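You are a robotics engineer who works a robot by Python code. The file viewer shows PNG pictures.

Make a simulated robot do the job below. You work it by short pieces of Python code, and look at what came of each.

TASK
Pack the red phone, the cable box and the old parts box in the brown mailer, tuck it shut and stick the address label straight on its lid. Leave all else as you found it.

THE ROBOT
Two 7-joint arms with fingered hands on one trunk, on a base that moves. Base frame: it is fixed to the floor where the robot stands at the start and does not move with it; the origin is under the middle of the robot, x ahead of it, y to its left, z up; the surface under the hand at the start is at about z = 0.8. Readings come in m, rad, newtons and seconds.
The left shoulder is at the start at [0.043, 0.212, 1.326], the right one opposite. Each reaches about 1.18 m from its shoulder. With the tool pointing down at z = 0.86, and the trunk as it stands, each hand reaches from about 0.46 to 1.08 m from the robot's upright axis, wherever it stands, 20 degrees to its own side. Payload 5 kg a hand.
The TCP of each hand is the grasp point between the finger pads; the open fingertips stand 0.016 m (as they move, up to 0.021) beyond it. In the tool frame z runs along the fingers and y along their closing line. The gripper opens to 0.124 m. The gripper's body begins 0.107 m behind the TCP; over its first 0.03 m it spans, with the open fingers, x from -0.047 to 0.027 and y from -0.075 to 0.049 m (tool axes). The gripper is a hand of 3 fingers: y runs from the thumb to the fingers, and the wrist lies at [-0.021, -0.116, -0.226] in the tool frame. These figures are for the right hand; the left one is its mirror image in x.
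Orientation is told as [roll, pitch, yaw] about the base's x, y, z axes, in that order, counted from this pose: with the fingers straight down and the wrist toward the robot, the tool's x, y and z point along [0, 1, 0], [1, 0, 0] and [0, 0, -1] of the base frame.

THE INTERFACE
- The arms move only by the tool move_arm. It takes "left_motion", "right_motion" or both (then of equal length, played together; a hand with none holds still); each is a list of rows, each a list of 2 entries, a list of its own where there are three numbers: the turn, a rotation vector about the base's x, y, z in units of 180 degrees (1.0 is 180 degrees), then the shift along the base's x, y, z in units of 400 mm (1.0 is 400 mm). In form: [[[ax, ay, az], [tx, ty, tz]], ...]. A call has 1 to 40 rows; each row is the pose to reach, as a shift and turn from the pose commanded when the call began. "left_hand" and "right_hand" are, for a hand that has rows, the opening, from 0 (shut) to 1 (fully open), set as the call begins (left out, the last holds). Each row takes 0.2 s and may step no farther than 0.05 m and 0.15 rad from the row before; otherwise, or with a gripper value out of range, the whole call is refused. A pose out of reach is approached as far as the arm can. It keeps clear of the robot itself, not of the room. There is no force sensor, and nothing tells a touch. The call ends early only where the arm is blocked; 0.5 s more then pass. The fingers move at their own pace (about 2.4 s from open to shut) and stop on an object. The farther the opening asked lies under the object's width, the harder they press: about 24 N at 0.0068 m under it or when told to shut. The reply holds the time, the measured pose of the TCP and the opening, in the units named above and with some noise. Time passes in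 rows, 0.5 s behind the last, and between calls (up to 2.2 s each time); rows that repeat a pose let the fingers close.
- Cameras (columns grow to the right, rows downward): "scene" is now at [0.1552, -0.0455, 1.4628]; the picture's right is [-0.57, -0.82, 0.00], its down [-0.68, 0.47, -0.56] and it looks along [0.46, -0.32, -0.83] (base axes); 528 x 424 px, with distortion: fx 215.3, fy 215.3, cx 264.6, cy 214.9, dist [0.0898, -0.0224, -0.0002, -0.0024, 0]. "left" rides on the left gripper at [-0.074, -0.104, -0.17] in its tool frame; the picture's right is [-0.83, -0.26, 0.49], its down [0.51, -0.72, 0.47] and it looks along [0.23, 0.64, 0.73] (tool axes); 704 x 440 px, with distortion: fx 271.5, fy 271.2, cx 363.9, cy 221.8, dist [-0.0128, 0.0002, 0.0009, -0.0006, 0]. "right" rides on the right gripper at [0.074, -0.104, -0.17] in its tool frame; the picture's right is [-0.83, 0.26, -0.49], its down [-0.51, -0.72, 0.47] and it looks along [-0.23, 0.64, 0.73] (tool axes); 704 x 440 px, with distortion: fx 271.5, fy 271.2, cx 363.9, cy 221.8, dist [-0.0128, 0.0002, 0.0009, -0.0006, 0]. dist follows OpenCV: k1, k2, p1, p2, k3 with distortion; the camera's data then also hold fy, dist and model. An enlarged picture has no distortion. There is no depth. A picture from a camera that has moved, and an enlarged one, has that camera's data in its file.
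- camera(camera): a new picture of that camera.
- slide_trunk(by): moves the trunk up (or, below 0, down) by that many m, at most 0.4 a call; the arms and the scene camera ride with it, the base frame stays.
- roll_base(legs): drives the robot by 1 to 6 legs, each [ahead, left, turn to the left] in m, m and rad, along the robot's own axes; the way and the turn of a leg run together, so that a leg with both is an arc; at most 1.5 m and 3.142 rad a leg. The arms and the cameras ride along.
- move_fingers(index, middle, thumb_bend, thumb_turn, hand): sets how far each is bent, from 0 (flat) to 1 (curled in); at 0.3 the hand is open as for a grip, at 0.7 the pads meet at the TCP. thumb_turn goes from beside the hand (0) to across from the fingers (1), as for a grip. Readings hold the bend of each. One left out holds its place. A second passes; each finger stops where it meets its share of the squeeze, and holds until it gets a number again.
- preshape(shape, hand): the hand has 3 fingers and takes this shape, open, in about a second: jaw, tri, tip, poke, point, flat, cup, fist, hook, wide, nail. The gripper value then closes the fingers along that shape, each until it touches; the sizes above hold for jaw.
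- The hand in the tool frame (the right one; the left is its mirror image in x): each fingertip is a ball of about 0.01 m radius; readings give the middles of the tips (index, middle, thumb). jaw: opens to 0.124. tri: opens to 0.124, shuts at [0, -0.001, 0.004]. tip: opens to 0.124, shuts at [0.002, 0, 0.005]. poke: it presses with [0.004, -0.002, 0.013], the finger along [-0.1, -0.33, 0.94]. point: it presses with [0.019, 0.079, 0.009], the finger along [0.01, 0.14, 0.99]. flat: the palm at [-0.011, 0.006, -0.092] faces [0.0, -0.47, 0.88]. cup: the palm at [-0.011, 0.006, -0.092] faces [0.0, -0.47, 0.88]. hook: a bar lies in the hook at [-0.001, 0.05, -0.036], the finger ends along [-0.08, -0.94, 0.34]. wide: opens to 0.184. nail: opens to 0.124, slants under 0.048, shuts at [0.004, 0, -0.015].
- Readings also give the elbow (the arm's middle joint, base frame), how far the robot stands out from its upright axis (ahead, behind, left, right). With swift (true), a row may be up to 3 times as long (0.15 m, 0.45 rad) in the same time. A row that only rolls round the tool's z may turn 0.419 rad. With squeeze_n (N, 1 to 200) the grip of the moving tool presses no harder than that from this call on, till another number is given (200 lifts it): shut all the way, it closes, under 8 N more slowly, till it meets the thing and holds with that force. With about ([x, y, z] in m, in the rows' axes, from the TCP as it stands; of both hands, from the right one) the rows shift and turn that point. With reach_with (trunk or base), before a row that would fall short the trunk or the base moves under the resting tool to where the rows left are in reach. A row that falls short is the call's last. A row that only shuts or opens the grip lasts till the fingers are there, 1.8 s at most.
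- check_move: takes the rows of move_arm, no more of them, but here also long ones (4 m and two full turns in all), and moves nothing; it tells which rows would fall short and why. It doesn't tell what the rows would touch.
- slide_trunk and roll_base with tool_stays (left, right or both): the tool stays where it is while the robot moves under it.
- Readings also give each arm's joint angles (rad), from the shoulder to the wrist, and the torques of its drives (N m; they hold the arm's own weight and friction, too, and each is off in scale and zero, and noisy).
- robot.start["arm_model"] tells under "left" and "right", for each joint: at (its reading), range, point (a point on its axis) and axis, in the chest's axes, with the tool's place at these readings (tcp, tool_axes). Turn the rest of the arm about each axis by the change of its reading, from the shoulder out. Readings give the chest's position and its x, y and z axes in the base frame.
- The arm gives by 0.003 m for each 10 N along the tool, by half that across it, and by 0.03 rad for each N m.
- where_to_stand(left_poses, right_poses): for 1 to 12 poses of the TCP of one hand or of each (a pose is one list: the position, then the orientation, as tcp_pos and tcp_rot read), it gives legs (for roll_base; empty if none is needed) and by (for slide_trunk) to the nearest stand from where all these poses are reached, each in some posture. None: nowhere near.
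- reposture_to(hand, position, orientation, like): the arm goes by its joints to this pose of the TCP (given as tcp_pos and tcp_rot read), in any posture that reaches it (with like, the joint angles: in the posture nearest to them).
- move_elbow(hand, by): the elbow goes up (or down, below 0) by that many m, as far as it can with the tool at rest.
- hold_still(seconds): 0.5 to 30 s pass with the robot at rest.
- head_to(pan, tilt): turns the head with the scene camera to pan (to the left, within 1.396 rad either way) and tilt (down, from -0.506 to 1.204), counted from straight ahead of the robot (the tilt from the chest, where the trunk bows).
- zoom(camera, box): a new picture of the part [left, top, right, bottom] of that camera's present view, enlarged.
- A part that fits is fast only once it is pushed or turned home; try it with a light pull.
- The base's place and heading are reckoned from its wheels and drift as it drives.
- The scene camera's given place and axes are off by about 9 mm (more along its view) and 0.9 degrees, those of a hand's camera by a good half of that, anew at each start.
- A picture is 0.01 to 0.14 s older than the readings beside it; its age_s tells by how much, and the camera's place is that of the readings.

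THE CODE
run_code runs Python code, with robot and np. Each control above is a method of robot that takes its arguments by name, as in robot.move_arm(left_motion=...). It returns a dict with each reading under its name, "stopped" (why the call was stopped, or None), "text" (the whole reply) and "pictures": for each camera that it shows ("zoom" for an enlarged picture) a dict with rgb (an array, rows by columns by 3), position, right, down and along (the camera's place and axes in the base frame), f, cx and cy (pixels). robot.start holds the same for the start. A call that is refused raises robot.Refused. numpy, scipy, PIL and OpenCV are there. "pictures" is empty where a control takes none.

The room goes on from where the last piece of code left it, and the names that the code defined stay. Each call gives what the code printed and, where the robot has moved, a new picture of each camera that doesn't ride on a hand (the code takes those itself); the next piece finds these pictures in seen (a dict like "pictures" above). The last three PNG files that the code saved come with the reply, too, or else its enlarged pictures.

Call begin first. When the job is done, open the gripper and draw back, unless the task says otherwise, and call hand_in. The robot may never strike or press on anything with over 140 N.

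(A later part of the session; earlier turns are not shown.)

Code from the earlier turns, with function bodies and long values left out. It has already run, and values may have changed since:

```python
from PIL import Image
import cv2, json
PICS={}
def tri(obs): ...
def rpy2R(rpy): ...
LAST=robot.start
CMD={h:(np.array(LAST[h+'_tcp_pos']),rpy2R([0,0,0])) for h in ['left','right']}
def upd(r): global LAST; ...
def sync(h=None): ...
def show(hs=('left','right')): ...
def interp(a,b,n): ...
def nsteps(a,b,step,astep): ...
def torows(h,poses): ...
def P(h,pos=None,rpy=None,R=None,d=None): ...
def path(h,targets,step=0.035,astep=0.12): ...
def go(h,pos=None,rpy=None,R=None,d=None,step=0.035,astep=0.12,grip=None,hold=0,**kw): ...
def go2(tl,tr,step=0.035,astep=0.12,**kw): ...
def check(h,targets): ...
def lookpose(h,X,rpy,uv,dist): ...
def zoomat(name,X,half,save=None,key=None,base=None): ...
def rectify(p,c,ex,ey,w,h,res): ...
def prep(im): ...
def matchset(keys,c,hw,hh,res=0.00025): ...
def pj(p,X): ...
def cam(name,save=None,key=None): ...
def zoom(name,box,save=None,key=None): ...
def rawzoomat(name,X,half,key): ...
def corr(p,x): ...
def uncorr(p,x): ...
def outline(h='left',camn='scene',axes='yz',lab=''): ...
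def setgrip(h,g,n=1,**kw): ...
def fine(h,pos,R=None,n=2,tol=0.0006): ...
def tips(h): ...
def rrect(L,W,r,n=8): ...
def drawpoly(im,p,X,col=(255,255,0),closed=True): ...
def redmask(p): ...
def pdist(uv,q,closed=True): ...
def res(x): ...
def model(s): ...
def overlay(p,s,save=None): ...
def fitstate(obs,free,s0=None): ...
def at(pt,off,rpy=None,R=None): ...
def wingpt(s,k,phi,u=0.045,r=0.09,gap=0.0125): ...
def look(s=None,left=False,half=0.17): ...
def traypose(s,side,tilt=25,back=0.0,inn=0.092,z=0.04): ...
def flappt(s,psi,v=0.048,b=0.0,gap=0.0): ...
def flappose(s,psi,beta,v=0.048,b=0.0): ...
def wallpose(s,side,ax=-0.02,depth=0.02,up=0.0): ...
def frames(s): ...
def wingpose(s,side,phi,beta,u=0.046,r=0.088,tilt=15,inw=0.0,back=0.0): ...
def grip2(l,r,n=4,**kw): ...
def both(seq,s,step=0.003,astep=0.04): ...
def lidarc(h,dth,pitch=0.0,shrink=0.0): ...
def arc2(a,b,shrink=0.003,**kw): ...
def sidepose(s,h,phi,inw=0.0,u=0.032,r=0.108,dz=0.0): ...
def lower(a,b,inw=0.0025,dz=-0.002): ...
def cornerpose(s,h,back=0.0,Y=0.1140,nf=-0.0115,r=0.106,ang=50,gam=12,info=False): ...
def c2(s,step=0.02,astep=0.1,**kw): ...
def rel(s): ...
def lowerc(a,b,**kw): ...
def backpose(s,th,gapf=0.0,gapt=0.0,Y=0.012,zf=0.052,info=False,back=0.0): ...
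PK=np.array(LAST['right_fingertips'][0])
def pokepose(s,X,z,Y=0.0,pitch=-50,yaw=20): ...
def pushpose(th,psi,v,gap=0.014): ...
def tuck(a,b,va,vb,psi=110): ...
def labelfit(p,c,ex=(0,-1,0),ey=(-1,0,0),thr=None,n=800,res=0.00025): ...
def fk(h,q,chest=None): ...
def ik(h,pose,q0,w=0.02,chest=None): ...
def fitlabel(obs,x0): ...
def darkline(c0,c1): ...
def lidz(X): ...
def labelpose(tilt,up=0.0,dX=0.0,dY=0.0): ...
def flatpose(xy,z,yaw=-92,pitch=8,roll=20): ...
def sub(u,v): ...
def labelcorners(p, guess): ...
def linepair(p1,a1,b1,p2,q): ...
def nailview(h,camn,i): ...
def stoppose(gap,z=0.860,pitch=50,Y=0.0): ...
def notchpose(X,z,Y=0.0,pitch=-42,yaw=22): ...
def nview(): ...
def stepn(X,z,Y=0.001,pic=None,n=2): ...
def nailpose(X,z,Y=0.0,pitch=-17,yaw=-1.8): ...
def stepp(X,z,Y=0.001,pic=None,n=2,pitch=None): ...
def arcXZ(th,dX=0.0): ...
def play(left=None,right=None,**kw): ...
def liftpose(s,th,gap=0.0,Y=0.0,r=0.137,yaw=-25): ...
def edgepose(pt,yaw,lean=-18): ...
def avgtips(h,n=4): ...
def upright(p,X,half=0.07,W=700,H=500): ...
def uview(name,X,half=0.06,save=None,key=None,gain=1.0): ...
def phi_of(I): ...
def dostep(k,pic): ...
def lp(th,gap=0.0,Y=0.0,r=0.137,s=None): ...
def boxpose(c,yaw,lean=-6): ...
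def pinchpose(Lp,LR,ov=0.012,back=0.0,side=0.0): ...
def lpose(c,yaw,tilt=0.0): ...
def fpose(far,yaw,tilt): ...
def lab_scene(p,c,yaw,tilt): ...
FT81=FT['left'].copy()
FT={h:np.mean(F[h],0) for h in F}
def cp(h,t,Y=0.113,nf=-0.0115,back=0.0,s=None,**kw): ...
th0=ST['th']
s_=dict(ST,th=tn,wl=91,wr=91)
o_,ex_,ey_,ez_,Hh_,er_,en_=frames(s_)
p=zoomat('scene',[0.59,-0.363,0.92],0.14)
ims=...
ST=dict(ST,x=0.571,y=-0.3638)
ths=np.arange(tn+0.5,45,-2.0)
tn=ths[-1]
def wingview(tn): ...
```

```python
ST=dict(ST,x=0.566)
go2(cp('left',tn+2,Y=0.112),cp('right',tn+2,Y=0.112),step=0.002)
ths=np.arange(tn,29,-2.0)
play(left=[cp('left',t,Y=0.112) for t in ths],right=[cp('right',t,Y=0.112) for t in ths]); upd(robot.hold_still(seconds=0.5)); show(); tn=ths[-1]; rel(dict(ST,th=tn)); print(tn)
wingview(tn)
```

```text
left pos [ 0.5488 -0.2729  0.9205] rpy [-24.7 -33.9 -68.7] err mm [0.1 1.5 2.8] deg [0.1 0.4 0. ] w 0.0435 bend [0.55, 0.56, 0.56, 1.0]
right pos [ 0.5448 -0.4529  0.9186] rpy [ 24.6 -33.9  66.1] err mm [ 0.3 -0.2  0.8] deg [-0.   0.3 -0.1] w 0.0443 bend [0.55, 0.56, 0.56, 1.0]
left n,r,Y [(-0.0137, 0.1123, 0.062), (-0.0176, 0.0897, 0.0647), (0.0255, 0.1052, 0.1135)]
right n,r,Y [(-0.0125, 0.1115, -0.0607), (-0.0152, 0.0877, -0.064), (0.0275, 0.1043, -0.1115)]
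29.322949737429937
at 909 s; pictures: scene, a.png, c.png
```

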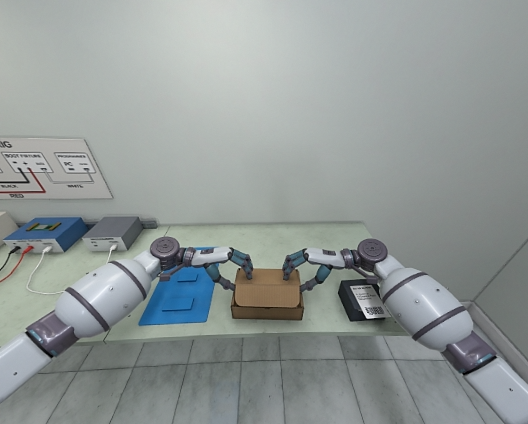

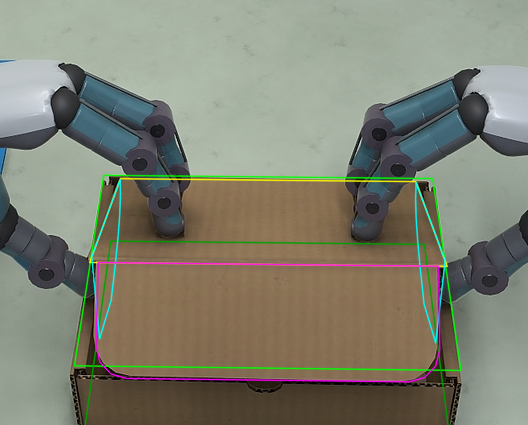

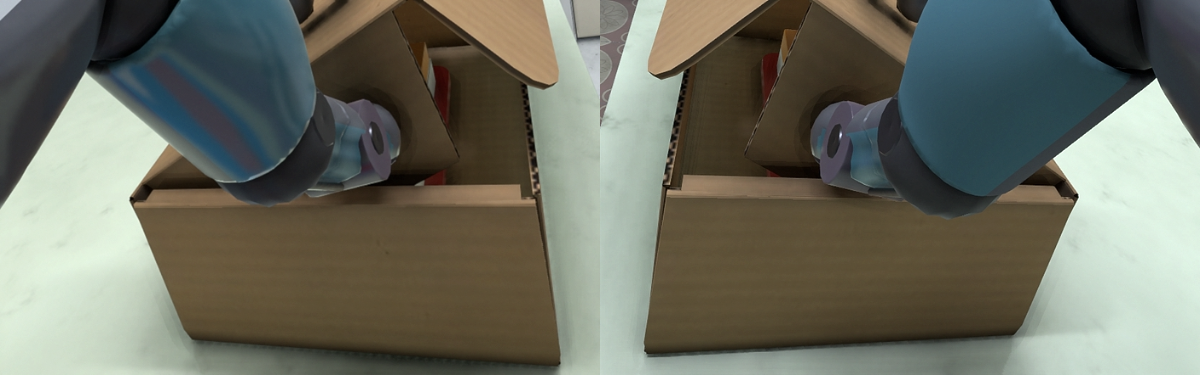

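```python
play(left=path('left',[cp('left',tn,Y=0.128,nf=-0.018),cp('left',tn,Y=0.15,nf=-0.07)],0.008,0.1))
play(left=path('left',[P('left',pos=[0.60,-0.22,1.05],rpy=[0,10,-30])],0.03,0.1),lh=0.81); upd(robot.hold_still(seconds=1.0)); show()
F=[]
for i in range(3): upd(robot.hold_still(seconds=0.5)); F.append(LAST['left_fingertips'])
FT36L=FT['left'].copy(); FT['left']=np.mean(F,0); print(FT['left'].round(4),FT81)
PICS['S']=zoomat('scene',[0.57,-0.363,0.87],0.13,save='a.png'); PICS['L']=zoomat('left',[0.57,-0.363,0.87],0.13,save='b.png'); PICS['R']=zoomat('right',[0.55,-0.46,0.86],0.11,save='c.png'); print(PK)
```

```text
left pos [ 0.6009 -0.2194  1.0524] rpy [  0.1   9.9 -29.9] err mm [0.9 0.6 2.4] deg [ 0.  -0.2  0.1] w 0.0983 bend [0.38, 0.38, 0.38, 0.99]
right pos [ 0.545  -0.4526  0.9181] rpy [ 24.1 -33.9  66.3] err mm [0.5 0.1 0.3] deg [-0.2 -0.1 -0.1] w 0.0452 bend [0.56, 0.56, 0.55, 1.0]
[[-0.0094  0.0584  0.0047]
 [ 0.0156  0.0598  0.0043]
 [-0.0002 -0.0616  0.0036]] [[-0.0086  0.0598  0.0049]
 [ 0.0166  0.06    0.0054]
 [-0.0001 -0.0607  0.0029]]
[0.0036 0.0016 0.0036]
at 917 s; pictures: scene, a.png, b.png, c.png
```

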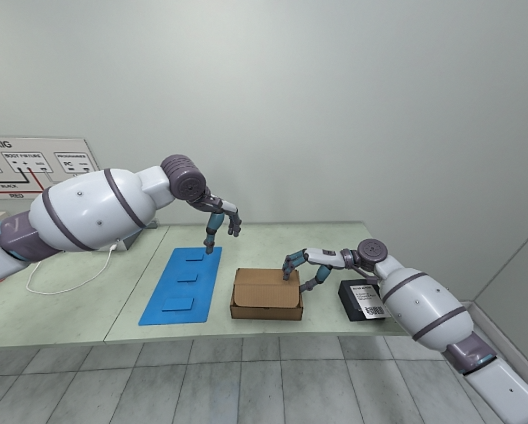

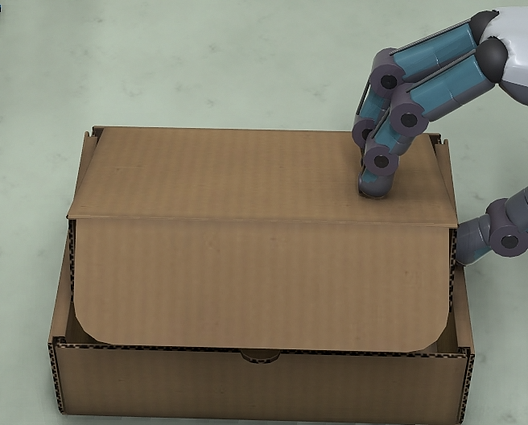

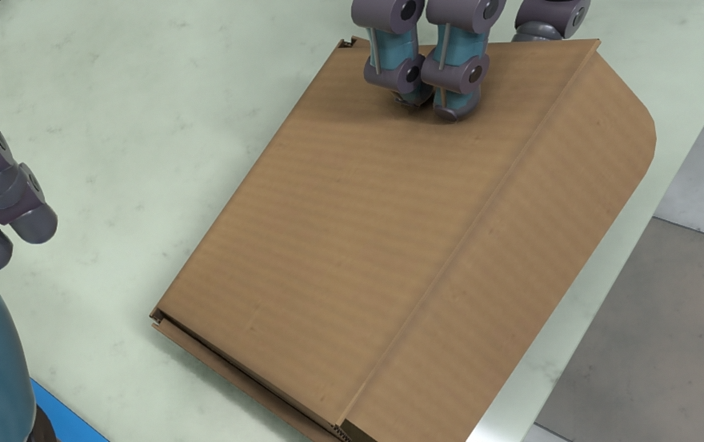

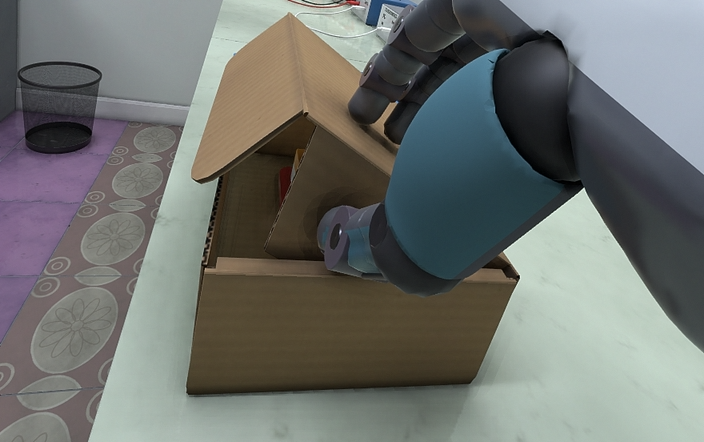

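```python
S_,L_,R_=PICS['S'],PICS['L'],PICS['R']
obs=[(S_,'top',0,48,343),(S_,'top',1,475,353),(S_,'bot',0,58,414),(S_,'bot',1,464,424),(S_,'top',3,89,127),(S_,'lid',1,68,217),(S_,'lid',2,458,226),
 (L_,'top',3,149,317),(L_,'lid',2,599,39),(L_,'lid',1,336,426),
 (R_,'top',1,201,269),(R_,'bot',1,187,394),(R_,'bot',2,473,383),(R_,'top',2,520,280),(R_,'lid',2,303,110),(R_,'lid',1,291,12),(S_,'fl',None,200,348),(S_,'fl',None,350,351),(L_,'fl',None,560,322)]
ST=fitstate(obs,['x','y','yaw','th','fl'],dict(ST,th=31,wl=89,wr=89,x=0.562))
overlay(R_,ST,'a.png')
b=lambda th,**k: backpose(ST,th,**k)
b(ST['th']-1.8,info=True); b(20,info=True); b(-2,info=True)
tg=[b(ST['th']-1.8,gapf=0.012,gapt=0.012,back=0.09),b(ST['th']-1.8,gapf=0.008,gapt=0.008,back=0.0),b(ST['th']-1.8),b(15),b(-3)]
r=check('left',tg)
for p,R in tg: print(p.round(3),(p+FT['left']@R.T).round(3).tolist(),'cam',(p+R@[-0.074,-0.104,-0.17]).round(3))
```

```text
{'x': 0.5603, 'y': -0.3605, 'yaw': -2.4098, 'th': 31.766, 'wl': 89, 'wr': 89, 'fl': 76.491, 'z': 0.0, 'ry': 0.0} rms 3.35
r 0.09960089494566134 pitch 39.91975454114733
r 0.10095364022338398 pitch 31.484082272481004
r 0.10574841926762447 pitch 12.158920829577115
every row is in reach
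left fingertips at the last pose, as now bent (base frame): [[0.646, -0.36, 0.853], [0.648, -0.335, 0.853], [0.529, -0.347, 0.878]]
[ 0.679 -0.353  0.961] [[0.718, -0.365, 0.918], [0.721, -0.34, 0.918], [0.631, -0.352, 1.001]] cam [ 0.715 -0.429  1.157]
[ 0.613 -0.351  0.895] [[0.653, -0.362, 0.852], [0.655, -0.337, 0.852], [0.565, -0.349, 0.933]] cam [ 0.646 -0.426  1.091]
[ 0.604 -0.35   0.893] [[0.645, -0.361, 0.852], [0.648, -0.337, 0.852], [0.554, -0.348, 0.93]] cam [ 0.63  -0.425  1.09 ]
[ 0.596 -0.35   0.883] [[0.645, -0.361, 0.852], [0.648, -0.337, 0.852], [0.539, -0.348, 0.908]] cam [ 0.578 -0.423  1.082]
[ 0.589 -0.35   0.868] [[0.645, -0.361, 0.852], [0.648, -0.337, 0.852], [0.528, -0.347, 0.876]] cam [ 0.517 -0.421  1.055]
at 917 s; pictures: scene, a.png
```

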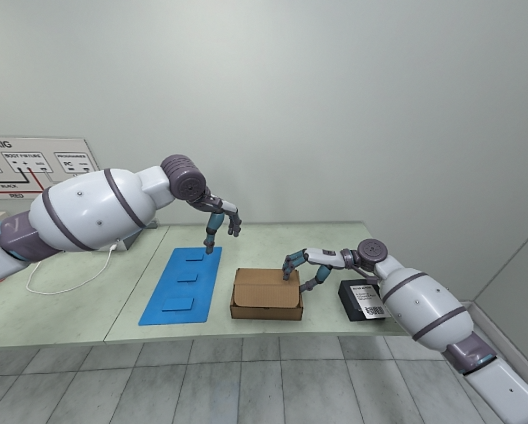

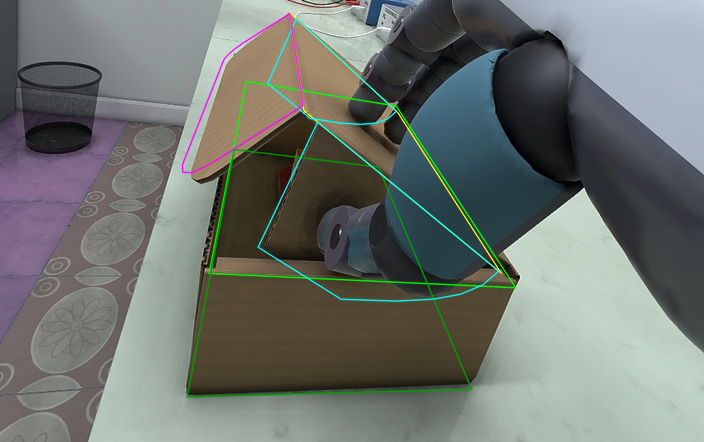

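```python
SB=dict(ST); th=31.8
play(left=path('left',tg[:1],0.03,0.1)); play(left=path('left',tg[1:2],0.015,0.1)); play(left=path('left',[b(th-1.8,gapf=0.001)],0.003,0.1)+[b(th-1.8,gapf=0.001)])
cur=CMD['right']; o_,ex_,ey_,ez_,Hh_,er_,en_=frames(ST)
play(right=path('right',[(cur[0]-ey_*0.016-en_*0.007,cur[1]),(cur[0]-ey_*0.05-en_*0.05,cur[1])],0.008,0.1))
w=pushpose(th,80,0.04,gap=0.05)
tg=[P('right',d=[-0.03,-0.06,0.03]),(w[0]+[0,-0.17,0.02],rpy2R(np.radians([0,-50,40]))),w,pushpose(th,110,0.04),pushpose(19,110,0.025)]
r=check('right',tg); print([t[0].round(3) for t in tg]); assert 'every row' in r['text']
play(right=path('right',tg[:1],0.03,0.1)); upd(robot.preshape(shape='poke',hand='right')); upd(robot.hold_still(seconds=1.0))
play(right=path('right',tg[1:3],0.03,0.1)+[w]); show(); print(LAST['right_fingertips'])
p=zoomat('scene',[0.56,-0.363,0.90],0.14); overlay(p,ST,'a.png'); p=zoomat('right',[0.53,-0.363,0.89],0.14); overlay(p,ST,'b.png')
```

```text
every row is in reach
right fingertips at the last pose, as now bent (base frame): [[0.502, -0.342, 0.914], [0.509, -0.364, 0.914], [0.463, -0.363, 0.866]]
[array([ 0.539, -0.564,  0.99 ]), array([ 0.445, -0.525,  0.971]), array([ 0.445, -0.355,  0.951]), array([ 0.487, -0.357,  0.911]), array([ 0.481, -0.357,  0.893])]
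left pos [ 0.6067 -0.3498  0.8939] rpy [ 0.1 39.8 -2.5] err mm [2.1 0.5 0.7] deg [ 0.1  0.1 -0.1] w 0.1003 bend [0.38, 0.38, 0.37, 0.98]
right pos [ 0.4454 -0.3562  0.9518] rpy [  0.1 -50.   17.5] err mm [ 0.7 -0.9  0.8] deg [ 0.   0.  -0.1] w 0.0 bend [0.71, 0.93, 1.0, 1.0]
[[0.0052, 0.001, 0.0037], [-0.0124, -0.0039, -0.0562], [0.0076, -0.0044, -0.0501]]
at 932 s; pictures: scene, a.png, b.png
```

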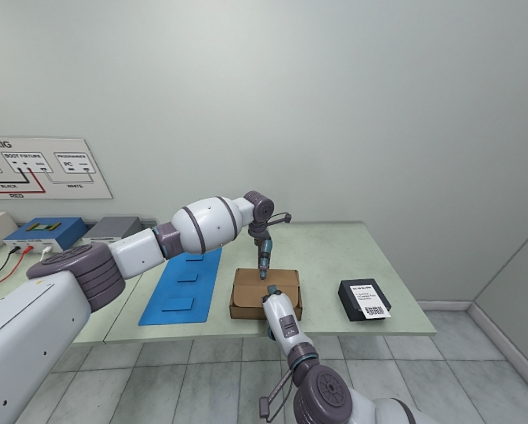

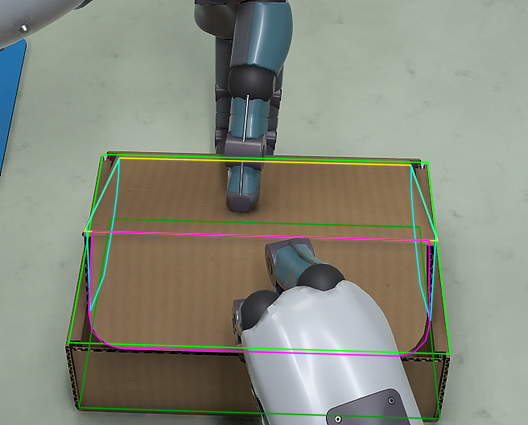

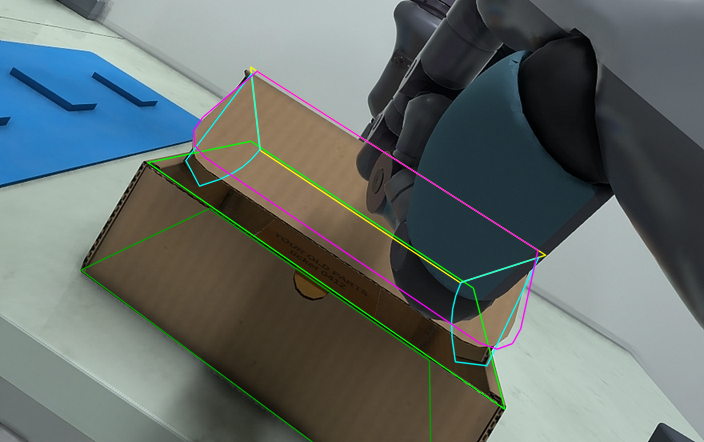

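```python
th=35.0
play(left=path('left',[b(th-1.8,gapf=0.0)],0.002,0.02))
ps=path('right',[pushpose(th,80,0.042,gap=0.022)],0.01,0.1)+[pushpose(th,psi,0.042) for psi in np.arange(78,110.1,2.5)]+[pushpose(th,110,0.042)]*2
play(right=ps); show()
s_=dict(ST,th=th,fl=110)
p=zoomat('scene',[0.56,-0.363,0.90],0.14); overlay(p,s_,'a.png'); p=zoomat('right',[0.53,-0.33,0.89],0.12); overlay(p,s_,'b.png')
```

```text
left pos [ 0.6068 -0.3499  0.8974] rpy [ 0.  42.6 -2.5] err mm [1.  0.5 2.1] deg [-0.  -0.1 -0.1] w 0.1007 bend [0.38, 0.38, 0.37, 0.98]
right pos [ 0.4884 -0.3579  0.9171] rpy [  0.  -50.   17.6] err mm [-0.2 -0.8 -0.2] deg [-0.  0. -0.] w 0.0 bend [0.71, 0.93, 1.0, 1.0]
at 937 s; pictures: scene, a.png, b.png
```

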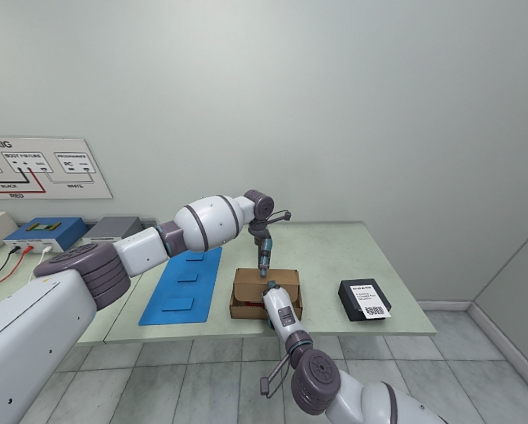

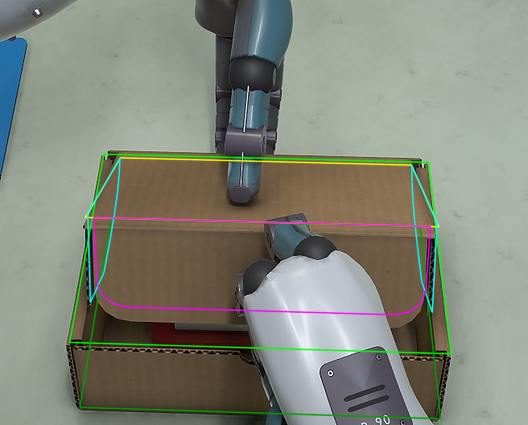

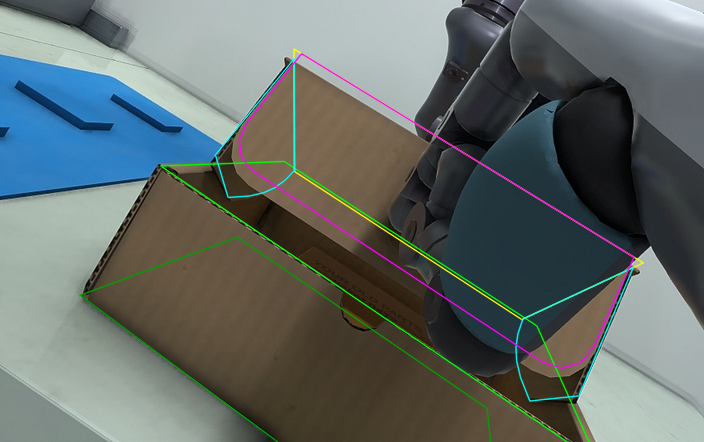

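```python
play(left=path('left',[b(32-1.8)],0.002,0.02)+[b(32-1.8)]*2,right=(lambda n: interp(CMD['right'],pushpose(32,112,0.04),n))(len(path('left',[b(32-1.8)],0.002,0.02))+2))
tuck(32,27,0.04,0.034,psi=112)
s_=dict(ST,th=27,fl=112); p=zoomat('right',[0.52,-0.31,0.88],0.09); overlay(p,s_,'a.png'); zoomat('scene',[0.54,-0.363,0.89],0.13,save='b.png')
```

```text
left pos [ 0.6024 -0.3502  0.8931] rpy [ 0.4 36.3 -2.4] err mm [ 1.4 -0.   2.8] deg [ 0.3  0.4 -0.2] w 0.0984 bend [0.38, 0.38, 0.38, 0.99]
right pos [ 0.4859 -0.3581  0.9047] rpy [  0.1 -49.9  17.6] err mm [ 0.2 -1.1  0.4] deg [0.  0.1 0.1] w 0.0 bend [0.71, 0.93, 1.0, 1.0]
at 941 s; pictures: scene, a.png, b.png
```

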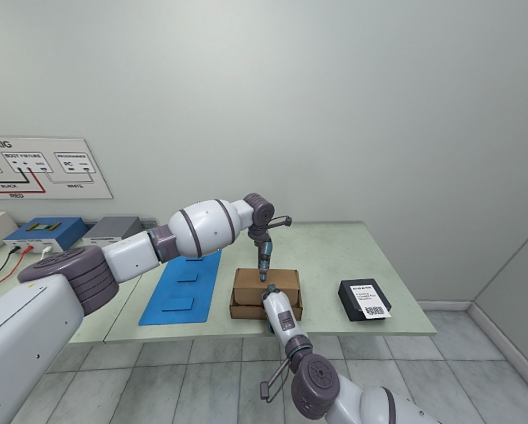

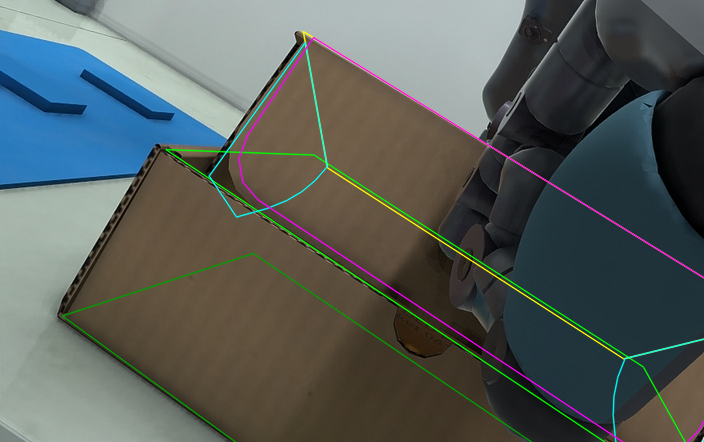

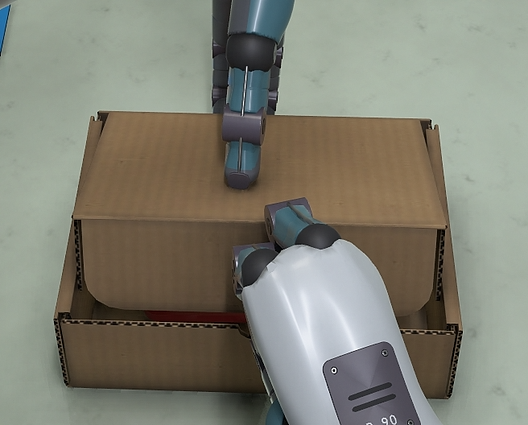

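```python
tuck(27,19,0.034,0.024,psi=111)
zoomat('scene',[0.54,-0.363,0.89],0.13,save='a.png')
play(right=path('right',[P('right',d=[-0.012,0,0.004]),P('right',d=[-0.04,-0.03,0.01])],0.006,0.1))
play(left=[b(t) for t in np.arange(16,-1.1,-1.0)]+[b(-1)]*2); show(); print(tips('left').round(4))
zoomat('scene',[0.56,-0.363,0.87],0.13,save='b.png'); zoomat('right',[0.50,-0.33,0.87],0.08,save='c.png')
```

```text
left pos [ 0.5971 -0.3478  0.8867] rpy [ 0.2 29.3 -2.5] err mm [0.3 2.2 2. ] deg [ 0.2  0.2 -0.1] w 0.1 bend [0.38, 0.38, 0.38, 0.98]
right pos [ 0.4828 -0.3568  0.8943] rpy [  0.2 -50.   17.6] err mm [1.2 0.  0.5] deg [0.1 0.1 0.1] w 0.0 bend [0.71, 0.93, 1.0, 1.0]
left pos [ 0.5904 -0.3495  0.8721] rpy [-0.3 13.1 -2.3] err mm [0.7 0.2 2.4] deg [-0.3  0.1  0.2] w 0.0995 bend [0.38, 0.38, 0.38, 0.98]
right pos [ 0.4423 -0.3872  0.9035] rpy [  0.1 -50.   17.6] err mm [ 0.7 -0.4 -0.3] deg [0. 0. 0.] w 0.0 bend [0.71, 0.93, 1.0, 1.0]
[[ 0.6477 -0.3607  0.8539]
 [ 0.6486 -0.3354  0.8537]
 [ 0.5291 -0.3463  0.8833]]
at 950 s; pictures: scene, a.png, b.png, c.png
```

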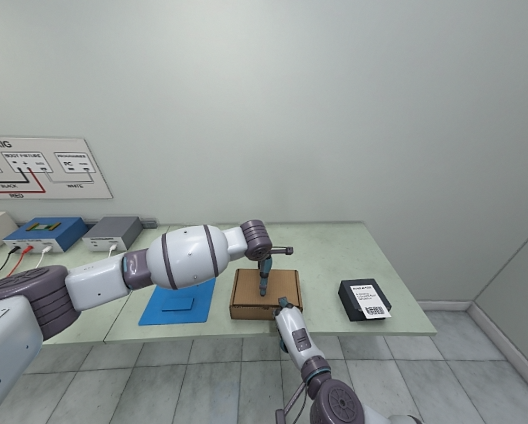

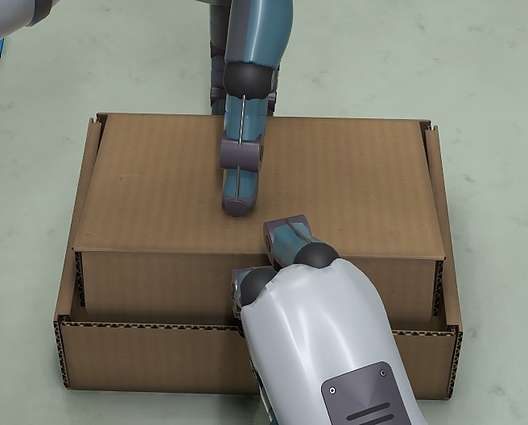

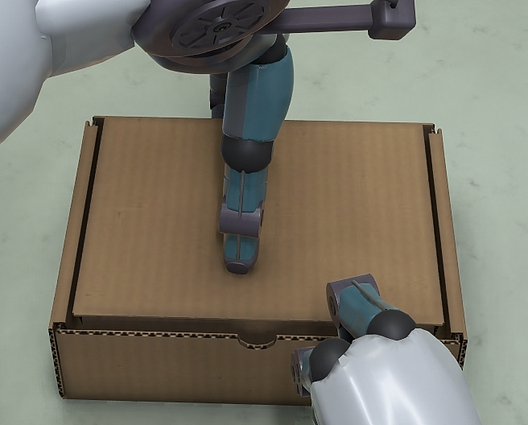

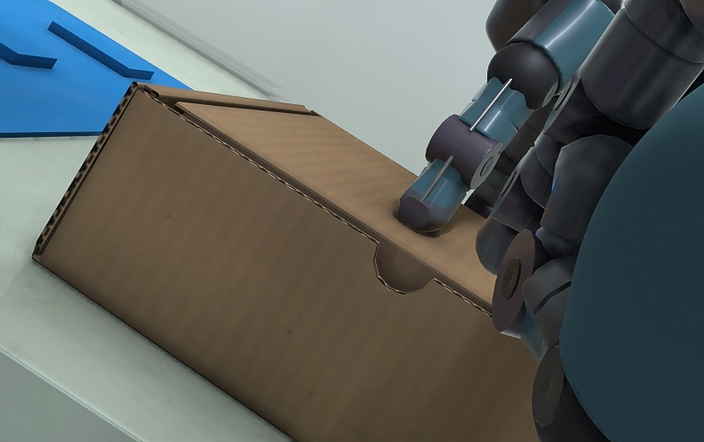

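```python
play(left=[b(t) for t in (-1.7,-2.4,-3.1,-3.6,-3.6)]); print(tips('left').round(4)); show()
play(left=path('left',[b(3,gapf=0.006),b(6,gapf=0.012,back=0.07)],0.006,0.05))
play(left=path('left',[P('left',pos=[0.58,-0.19,1.02],rpy=[0,0,-40])],0.03,0.1))
o_,ex_,ey_,ez_,Hh_,er_,en_=frames(ST)
pk=lambda X,Y,z=0.835: at(o_+ex_*X+ey_*Y+ez_*(z-0.8),PK,[0,-45,15])
tg=[pk(-0.11,-0.012,0.86),pk(-0.095,-0.012),pk(-0.056,-0.016)]
r=check('right',tg); assert 'every row' in r['text']
for p,R in tg: print('low',(p+R@np.array([[0,-0.069,-0.1],[0,-0.075,-0.13],[0.074,-0.104,-0.17]]).T.T.T.T.T if False else p+np.array([[0,-0.069,-0.08],[0,-0.075,-0.13],[0.074,-0.104,-0.17]])@R.T).round(3).tolist())
play(right=path('right',tg[:2],0.015,0.1)); play(right=path('right',tg[2:],0.003,0.1)+[tg[2]]); play(right=path('right',[pk(-0.09,-0.03,0.85),pk(-0.11,-0.12,0.93)],0.02,0.1)); show()
PICS['S']=zoomat('scene',[0.585,-0.363,0.85],0.13,save='a.png'); PICS['L']=zoomat('left',[0.585,-0.363,0.85],0.13,save='b.png')
```

```text
[[ 0.6479 -0.3595  0.8545]
 [ 0.6488 -0.3342  0.8543]
 [ 0.5293 -0.3464  0.878 ]]
left pos [ 0.59   -0.3484  0.8708] rpy [-0.2 11.2 -2.2] err mm [1.  1.3 3.4] deg [-0.2  0.5  0.3] w 0.1004 bend [0.38, 0.38, 0.37, 0.98]
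right pos [ 0.4422 -0.3873  0.9032] rpy [  0.1 -50.   17.6] err mm [ 0.6 -0.5 -0.6] deg [0. 0. 0.] w 0.0 bend [0.71, 0.93, 1.0, 1.0]
every row is in reach
right fingertips at the last pose, as now bent (base frame): [[0.503, -0.373, 0.834], [0.463, -0.402, 0.873], [0.462, -0.381, 0.868]]
low [[0.345, -0.4, 0.869], [0.307, -0.41, 0.9], [0.241, -0.351, 0.908]]
low [[0.36, -0.4, 0.844], [0.322, -0.41, 0.875], [0.256, -0.352, 0.883]]
low [[0.399, -0.406, 0.844], [0.361, -0.416, 0.875], [0.295, -0.357, 0.883]]
left pos [ 0.5798 -0.188   1.0216] rpy [  0.    0.  -39.9] err mm [-0.2  2.   1.6] deg [ 0.  -0.   0.1] w 0.1006 bend [0.38, 0.38, 0.37, 0.98]
right pos [ 0.4423 -0.4814  0.9309] rpy [ -0.1 -45.   15.1] err mm [-0.4 -1.2 -0.5] deg [-0.1  0.   0. ] w 0.0 bend [0.71, 0.93, 1.0, 1.0]
at 965 s; pictures: scene, a.png, b.png
```

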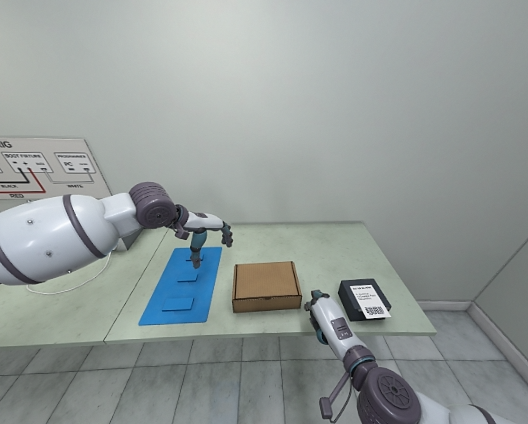

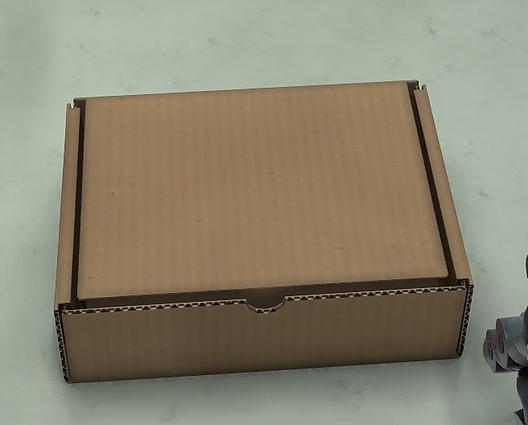

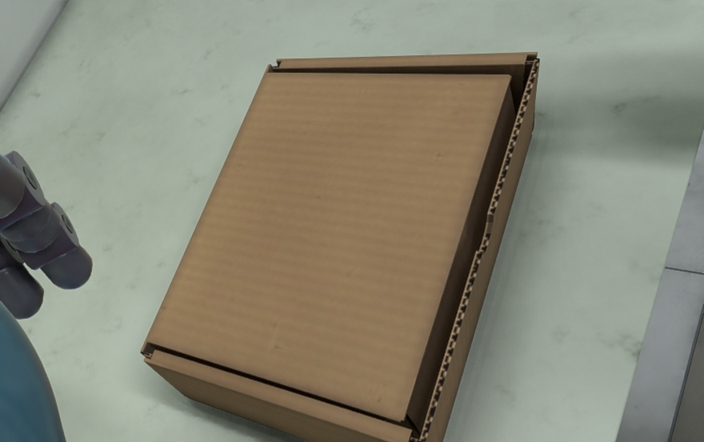

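```python
S_,L_=PICS['S'],PICS['L']
obs=[(S_,'top',0,54,309),(S_,'top',1,474,285),(S_,'bot',0,67,383),(S_,'bot',1,461,358),(S_,'top',3,70,99),(S_,'top',2,421,80),(S_,'lid',1,77,299),(S_,'lid',2,448,276),
 (L_,'top',3,141,351),(L_,'top',1,540,54),(L_,'top',2,275,58),(L_,'lid',2,511,74),(L_,'lid',1,404,420)]
SB=fitstate(obs,['x','y','yaw','th'],dict(ST,th=1,x=0.59,yaw=4,fl=88))
print(tri([(S_,77,299),(L_,404,420)]),tri([(S_,448,276),(L_,511,74)]),tri([(S_,474,285),(L_,540,58)]))
upd(robot.hold_still(seconds=10))
zoomat('scene',[0.585,-0.363,0.85],0.13,save='a.png'); zoomat('right',[0.53,-0.40,0.86],0.08,save='b.png')
```

```text
{'x': 0.5915, 'y': -0.3572, 'yaw': 2.9782, 'th': 0.0536, 'wl': 89, 'wr': 89, 'fl': 88, 'z': 0.0, 'ry': 0.0} rms 3.37
(array([ 0.5163, -0.256 ,  0.8687]), array([0.0002, 0.0002])) (array([ 0.5297, -0.4659,  0.8672]), array([0.0006, 0.0006])) (array([ 0.5204, -0.4783,  0.8688]), array([0.0026, 0.0026]))
at 975 s; pictures: scene, a.png, b.png
```

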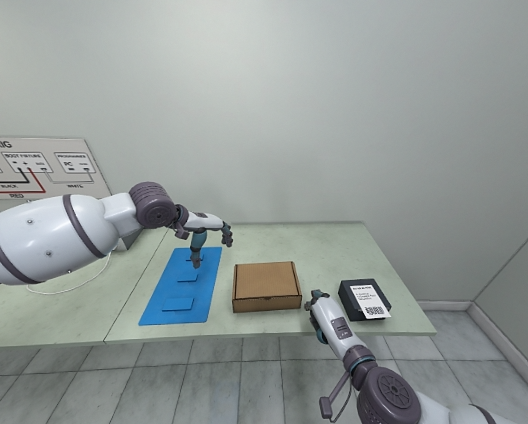

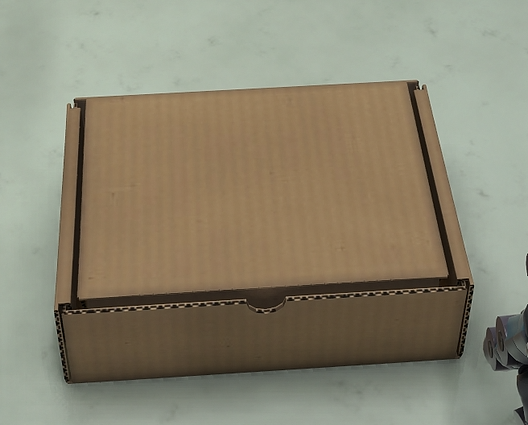

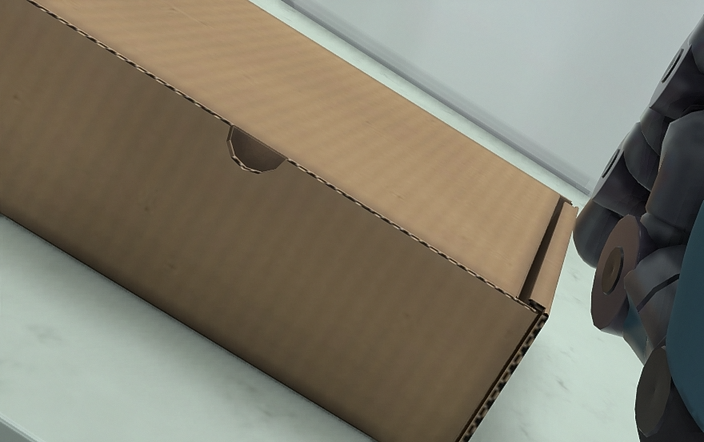

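```python
o,ex,ey,ez,Hh,er,en=frames(SB)
ims=[]
for X,Y in ((0.072,0.108),(0.072,-0.108),(-0.068,0.108),(-0.068,-0.108)):
    c=o+ex*X+ey*Y+ez*0.07
    ims.append(np.hstack([cv2.resize(uview('left',c,0.02)['rgb'],(420,300)),cv2.resize(zoomat('scene',c,0.022)['rgb'],(373,300))]))
Image.fromarray(np.clip(np.vstack([np.hstack(ims[:2]),np.hstack(ims[2:])])*1.2,0,255).astype(np.uint8)).save('a.png')
```

```text
at 975 s; pictures: a.png
```

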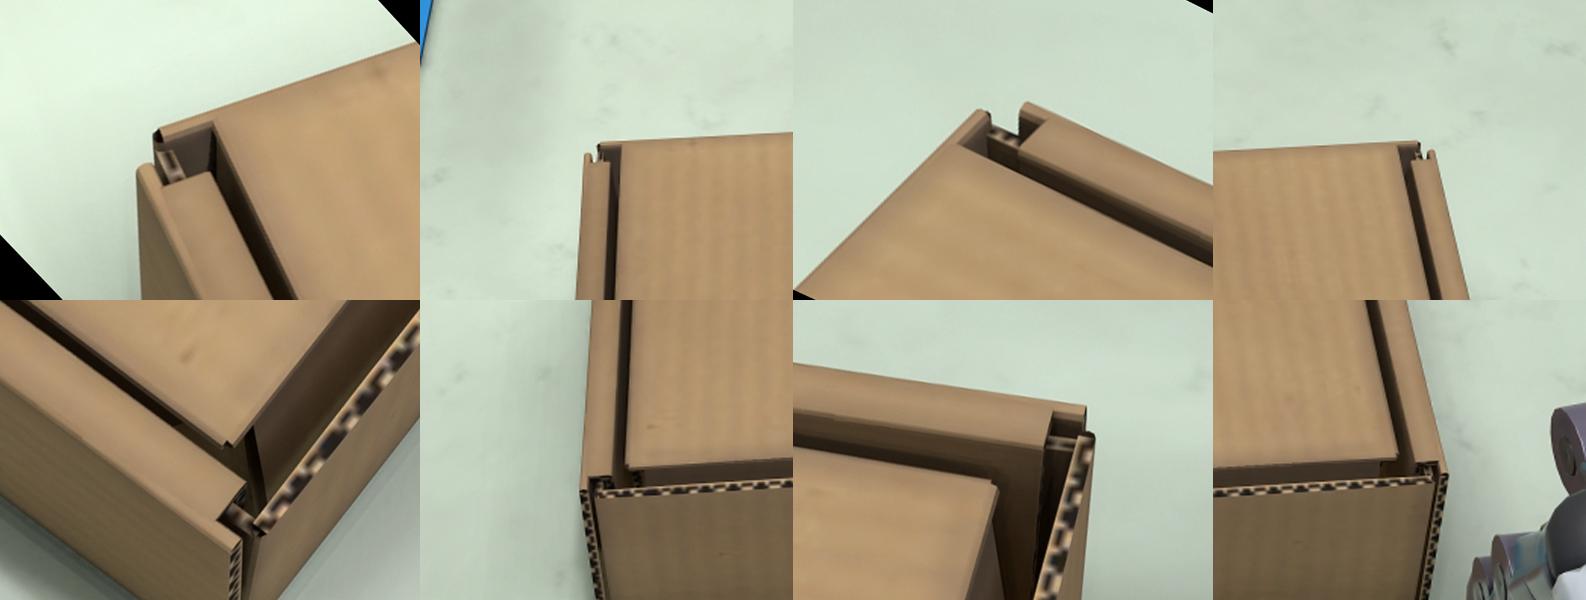

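```python
SB=dict(SB,x=0.5888,y=-0.3575,yaw=3.1,th=-1.6); o,ex,ey,ez,Hh,er,en=frames(SB)
pk=lambda X,Y,z=0.848: at(o+ex*X+ey*Y+ez*(z-0.8),PK,[0,-45,15])
w=stoppose(0.016,z=0.861,pitch=45,Y=-0.003)
tl=[(w[0]+[0.02,0.03,0.11],w[1]),(w[0]+[0.005,0,0.03],w[1]),w,stoppose(-0.004,z=0.861,pitch=45,Y=-0.003)]
tr=[pk(-0.105,-0.06,0.89),pk(-0.095,0.0),pk(-0.0855,0.0)]
r=check('left',tl); assert 'every row' in r['text']
r=check('right',tr); assert 'every row' in r['text']
play(right=path('right',tr[:2],0.02,0.1)); play(right=path('right',tr[2:],0.003,0.1))
play(left=path('left',tl[:3],0.025,0.1))
def corners(fn):
    ims=[cv2.resize(zoomat('scene',o+ex*X+ey*Y+ez*0.07,0.022)['rgb'],(373,300)) for X,Y in ((0.072,0.108),(0.072,-0.108),(-0.068,0.108),(-0.068,-0.108))]
    Image.fromarray(np.clip(np.hstack(ims)*1.2,0,255).astype(np.uint8)).save(fn)
play(left=path('left',tl[3:],0.002,0.1)+[tl[3]]*2); show(); print(((tips('left')-o)@ex).round(4),((tips('right')-o)@ex).round(4)); corners('a.png')
```

```text
every row is in reach
left fingertips at the last pose, as now bent (base frame): [[0.673, -0.367, 0.862], [0.671, -0.342, 0.862], [0.587, -0.363, 0.949]]
every row is in reach
right fingertips at the last pose, as now bent (base frame): [[0.503, -0.362, 0.847], [0.463, -0.39, 0.886], [0.461, -0.369, 0.881]]
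left pos [ 0.6348 -0.36    0.9093] rpy [-0.2 44.4  2.9] err mm [1.8 1.2 3.3] deg [-0.1 -0.6 -0.1] w 0.1028 bend [0.37, 0.37, 0.37, 0.98]
right pos [ 0.5011 -0.3678  0.8493] rpy [ -0.1 -45.   15.1] err mm [ 0.3 -1.2 -0.1] deg [-0.1  0.  -0. ] w 0.0 bend [0.72, 0.93, 1.0, 1.0]
[ 0.0851  0.0855 -0.0021] [-0.0871 -0.1272 -0.1273]
at 986 s; pictures: scene, a.png
```

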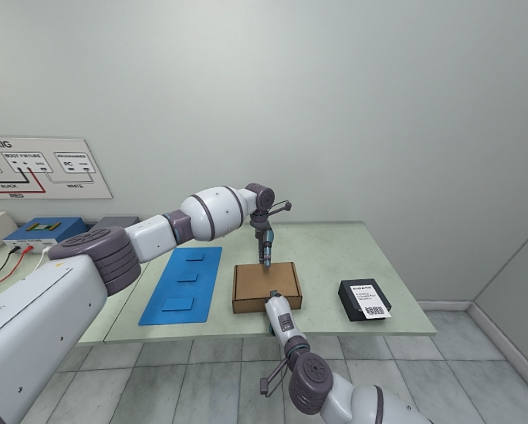

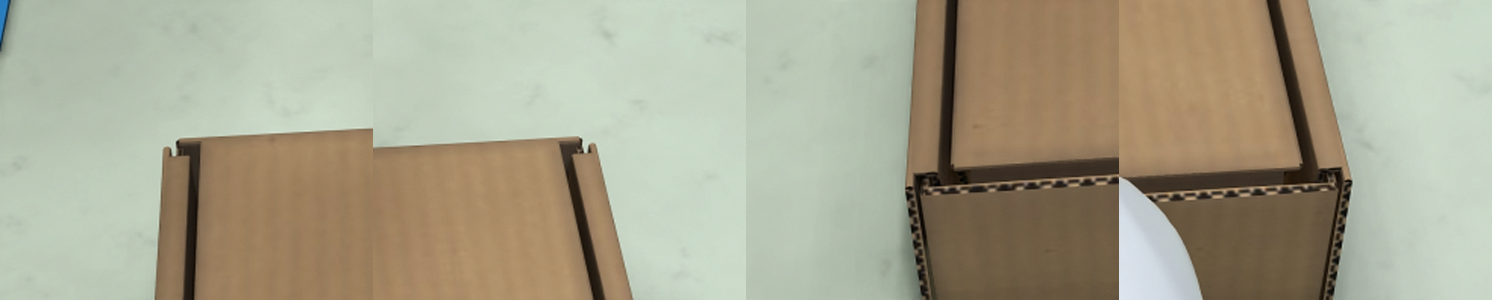

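```python
w=stoppose(-0.008,z=0.861,pitch=45,Y=-0.003)
play(left=path('left',[w],0.001,0.1)+[w]*2); show(); print(((avgtips('left',2)-o)@ex).round(4),((tips('right')-o)@ex).round(4)); corners('a.png')
zoomat('left',o+ex*0.07-ey*0.1+ez*0.05,0.04,save='b.png'); zoomat('right',o-ex*0.07+ey*0.09+ez*0.05,0.05,save='c.png')
```

```text
left pos [ 0.632  -0.3606  0.9087] rpy [-0.1 44.5  3. ] err mm [3.  0.8 2.7] deg [-0.1 -0.5 -0. ] w 0.1013 bend [0.37, 0.37, 0.37, 0.98]
right pos [ 0.5001 -0.3674  0.8479] rpy [ -0.2 -44.8  15.1] err mm [-0.7 -0.8 -1.5] deg [-0.2  0.1 -0.1] w 0.0 bend [0.71, 0.93, 1.0, 1.0]
[ 0.0831  0.0832 -0.0045] [-0.0866 -0.1282 -0.1279]
at 988 s; pictures: scene, a.png, b.png, c.png
```

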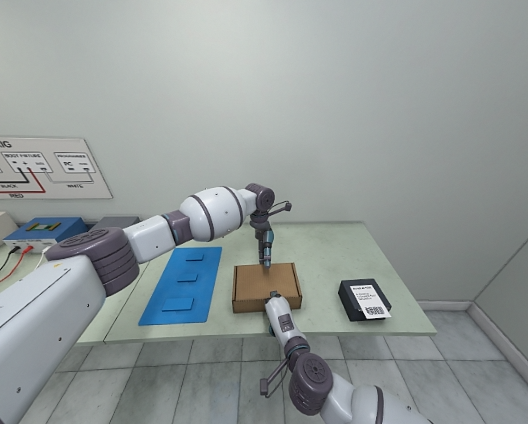

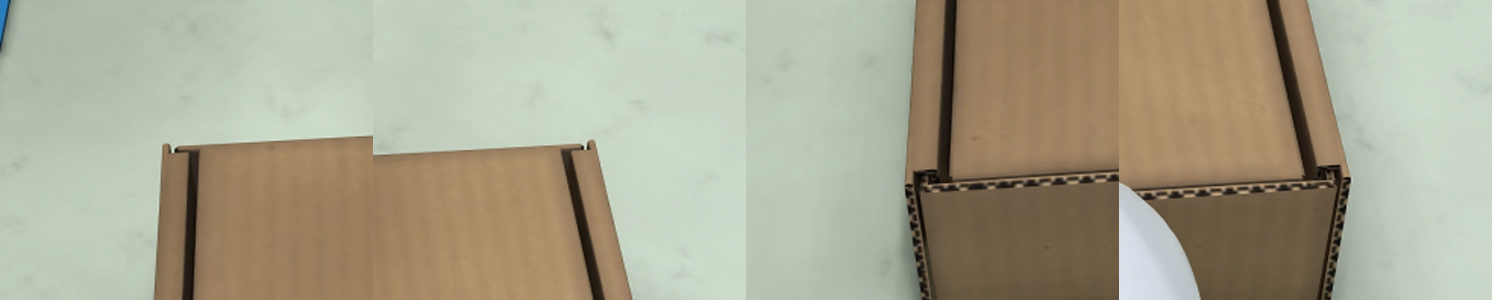

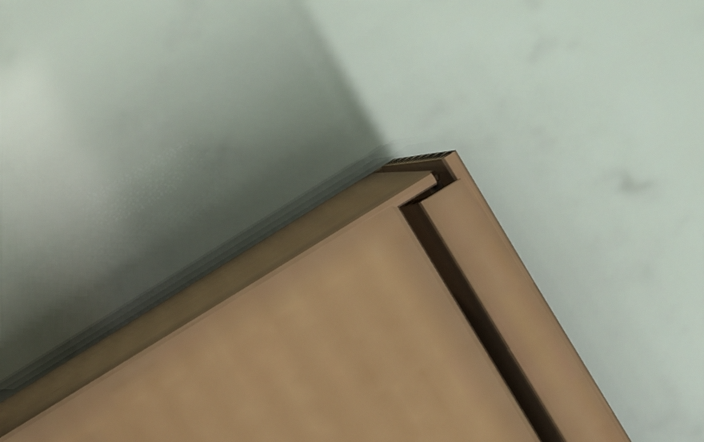

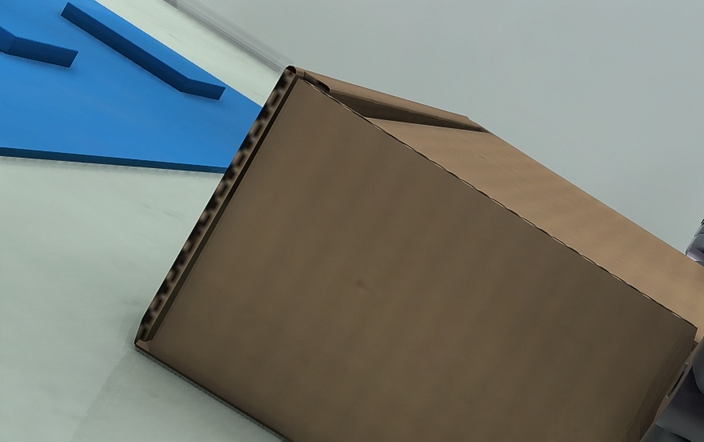

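```python
w=stoppose(0.012,z=0.861,pitch=45,Y=-0.003)
play(left=path('left',[w],0.002,0.1)); play(right=path('right',[pk(-0.10,0.0),pk(-0.115,-0.12,0.93)],0.015,0.1))
play(left=path('left',[(w[0]+[0.008,0,0.04],w[1]),(w[0]+[0.01,0.03,0.11],w[1]),P('left',pos=[0.58,-0.17,1.02],rpy=[0,0,-40])],0.025,0.1))
upd(robot.hold_still(seconds=3)); corners('a.png'); show()
PICS['S']=zoomat('scene',[0.585,-0.363,0.85],0.13,save='b.png'); PICS['L']=zoomat('left',[0.585,-0.363,0.85],0.13,save='c.png')
```

```text
left pos [ 0.5806 -0.1684  1.0211] rpy [  0.    0.3 -39.9] err mm [0.6 1.6 1.1] deg [0.2 0.2 0.1] w 0.1025 bend [0.37, 0.38, 0.37, 0.98]
right pos [ 0.4796 -0.4881  0.9314] rpy [ -0.2 -45.1  15. ] err mm [ 1.8 -0.1 -0. ] deg [-0.1 -0.1 -0.2] w 0.0 bend [0.71, 0.93, 1.0, 1.0]
at 1000 s; pictures: scene, a.png, b.png, c.png
```

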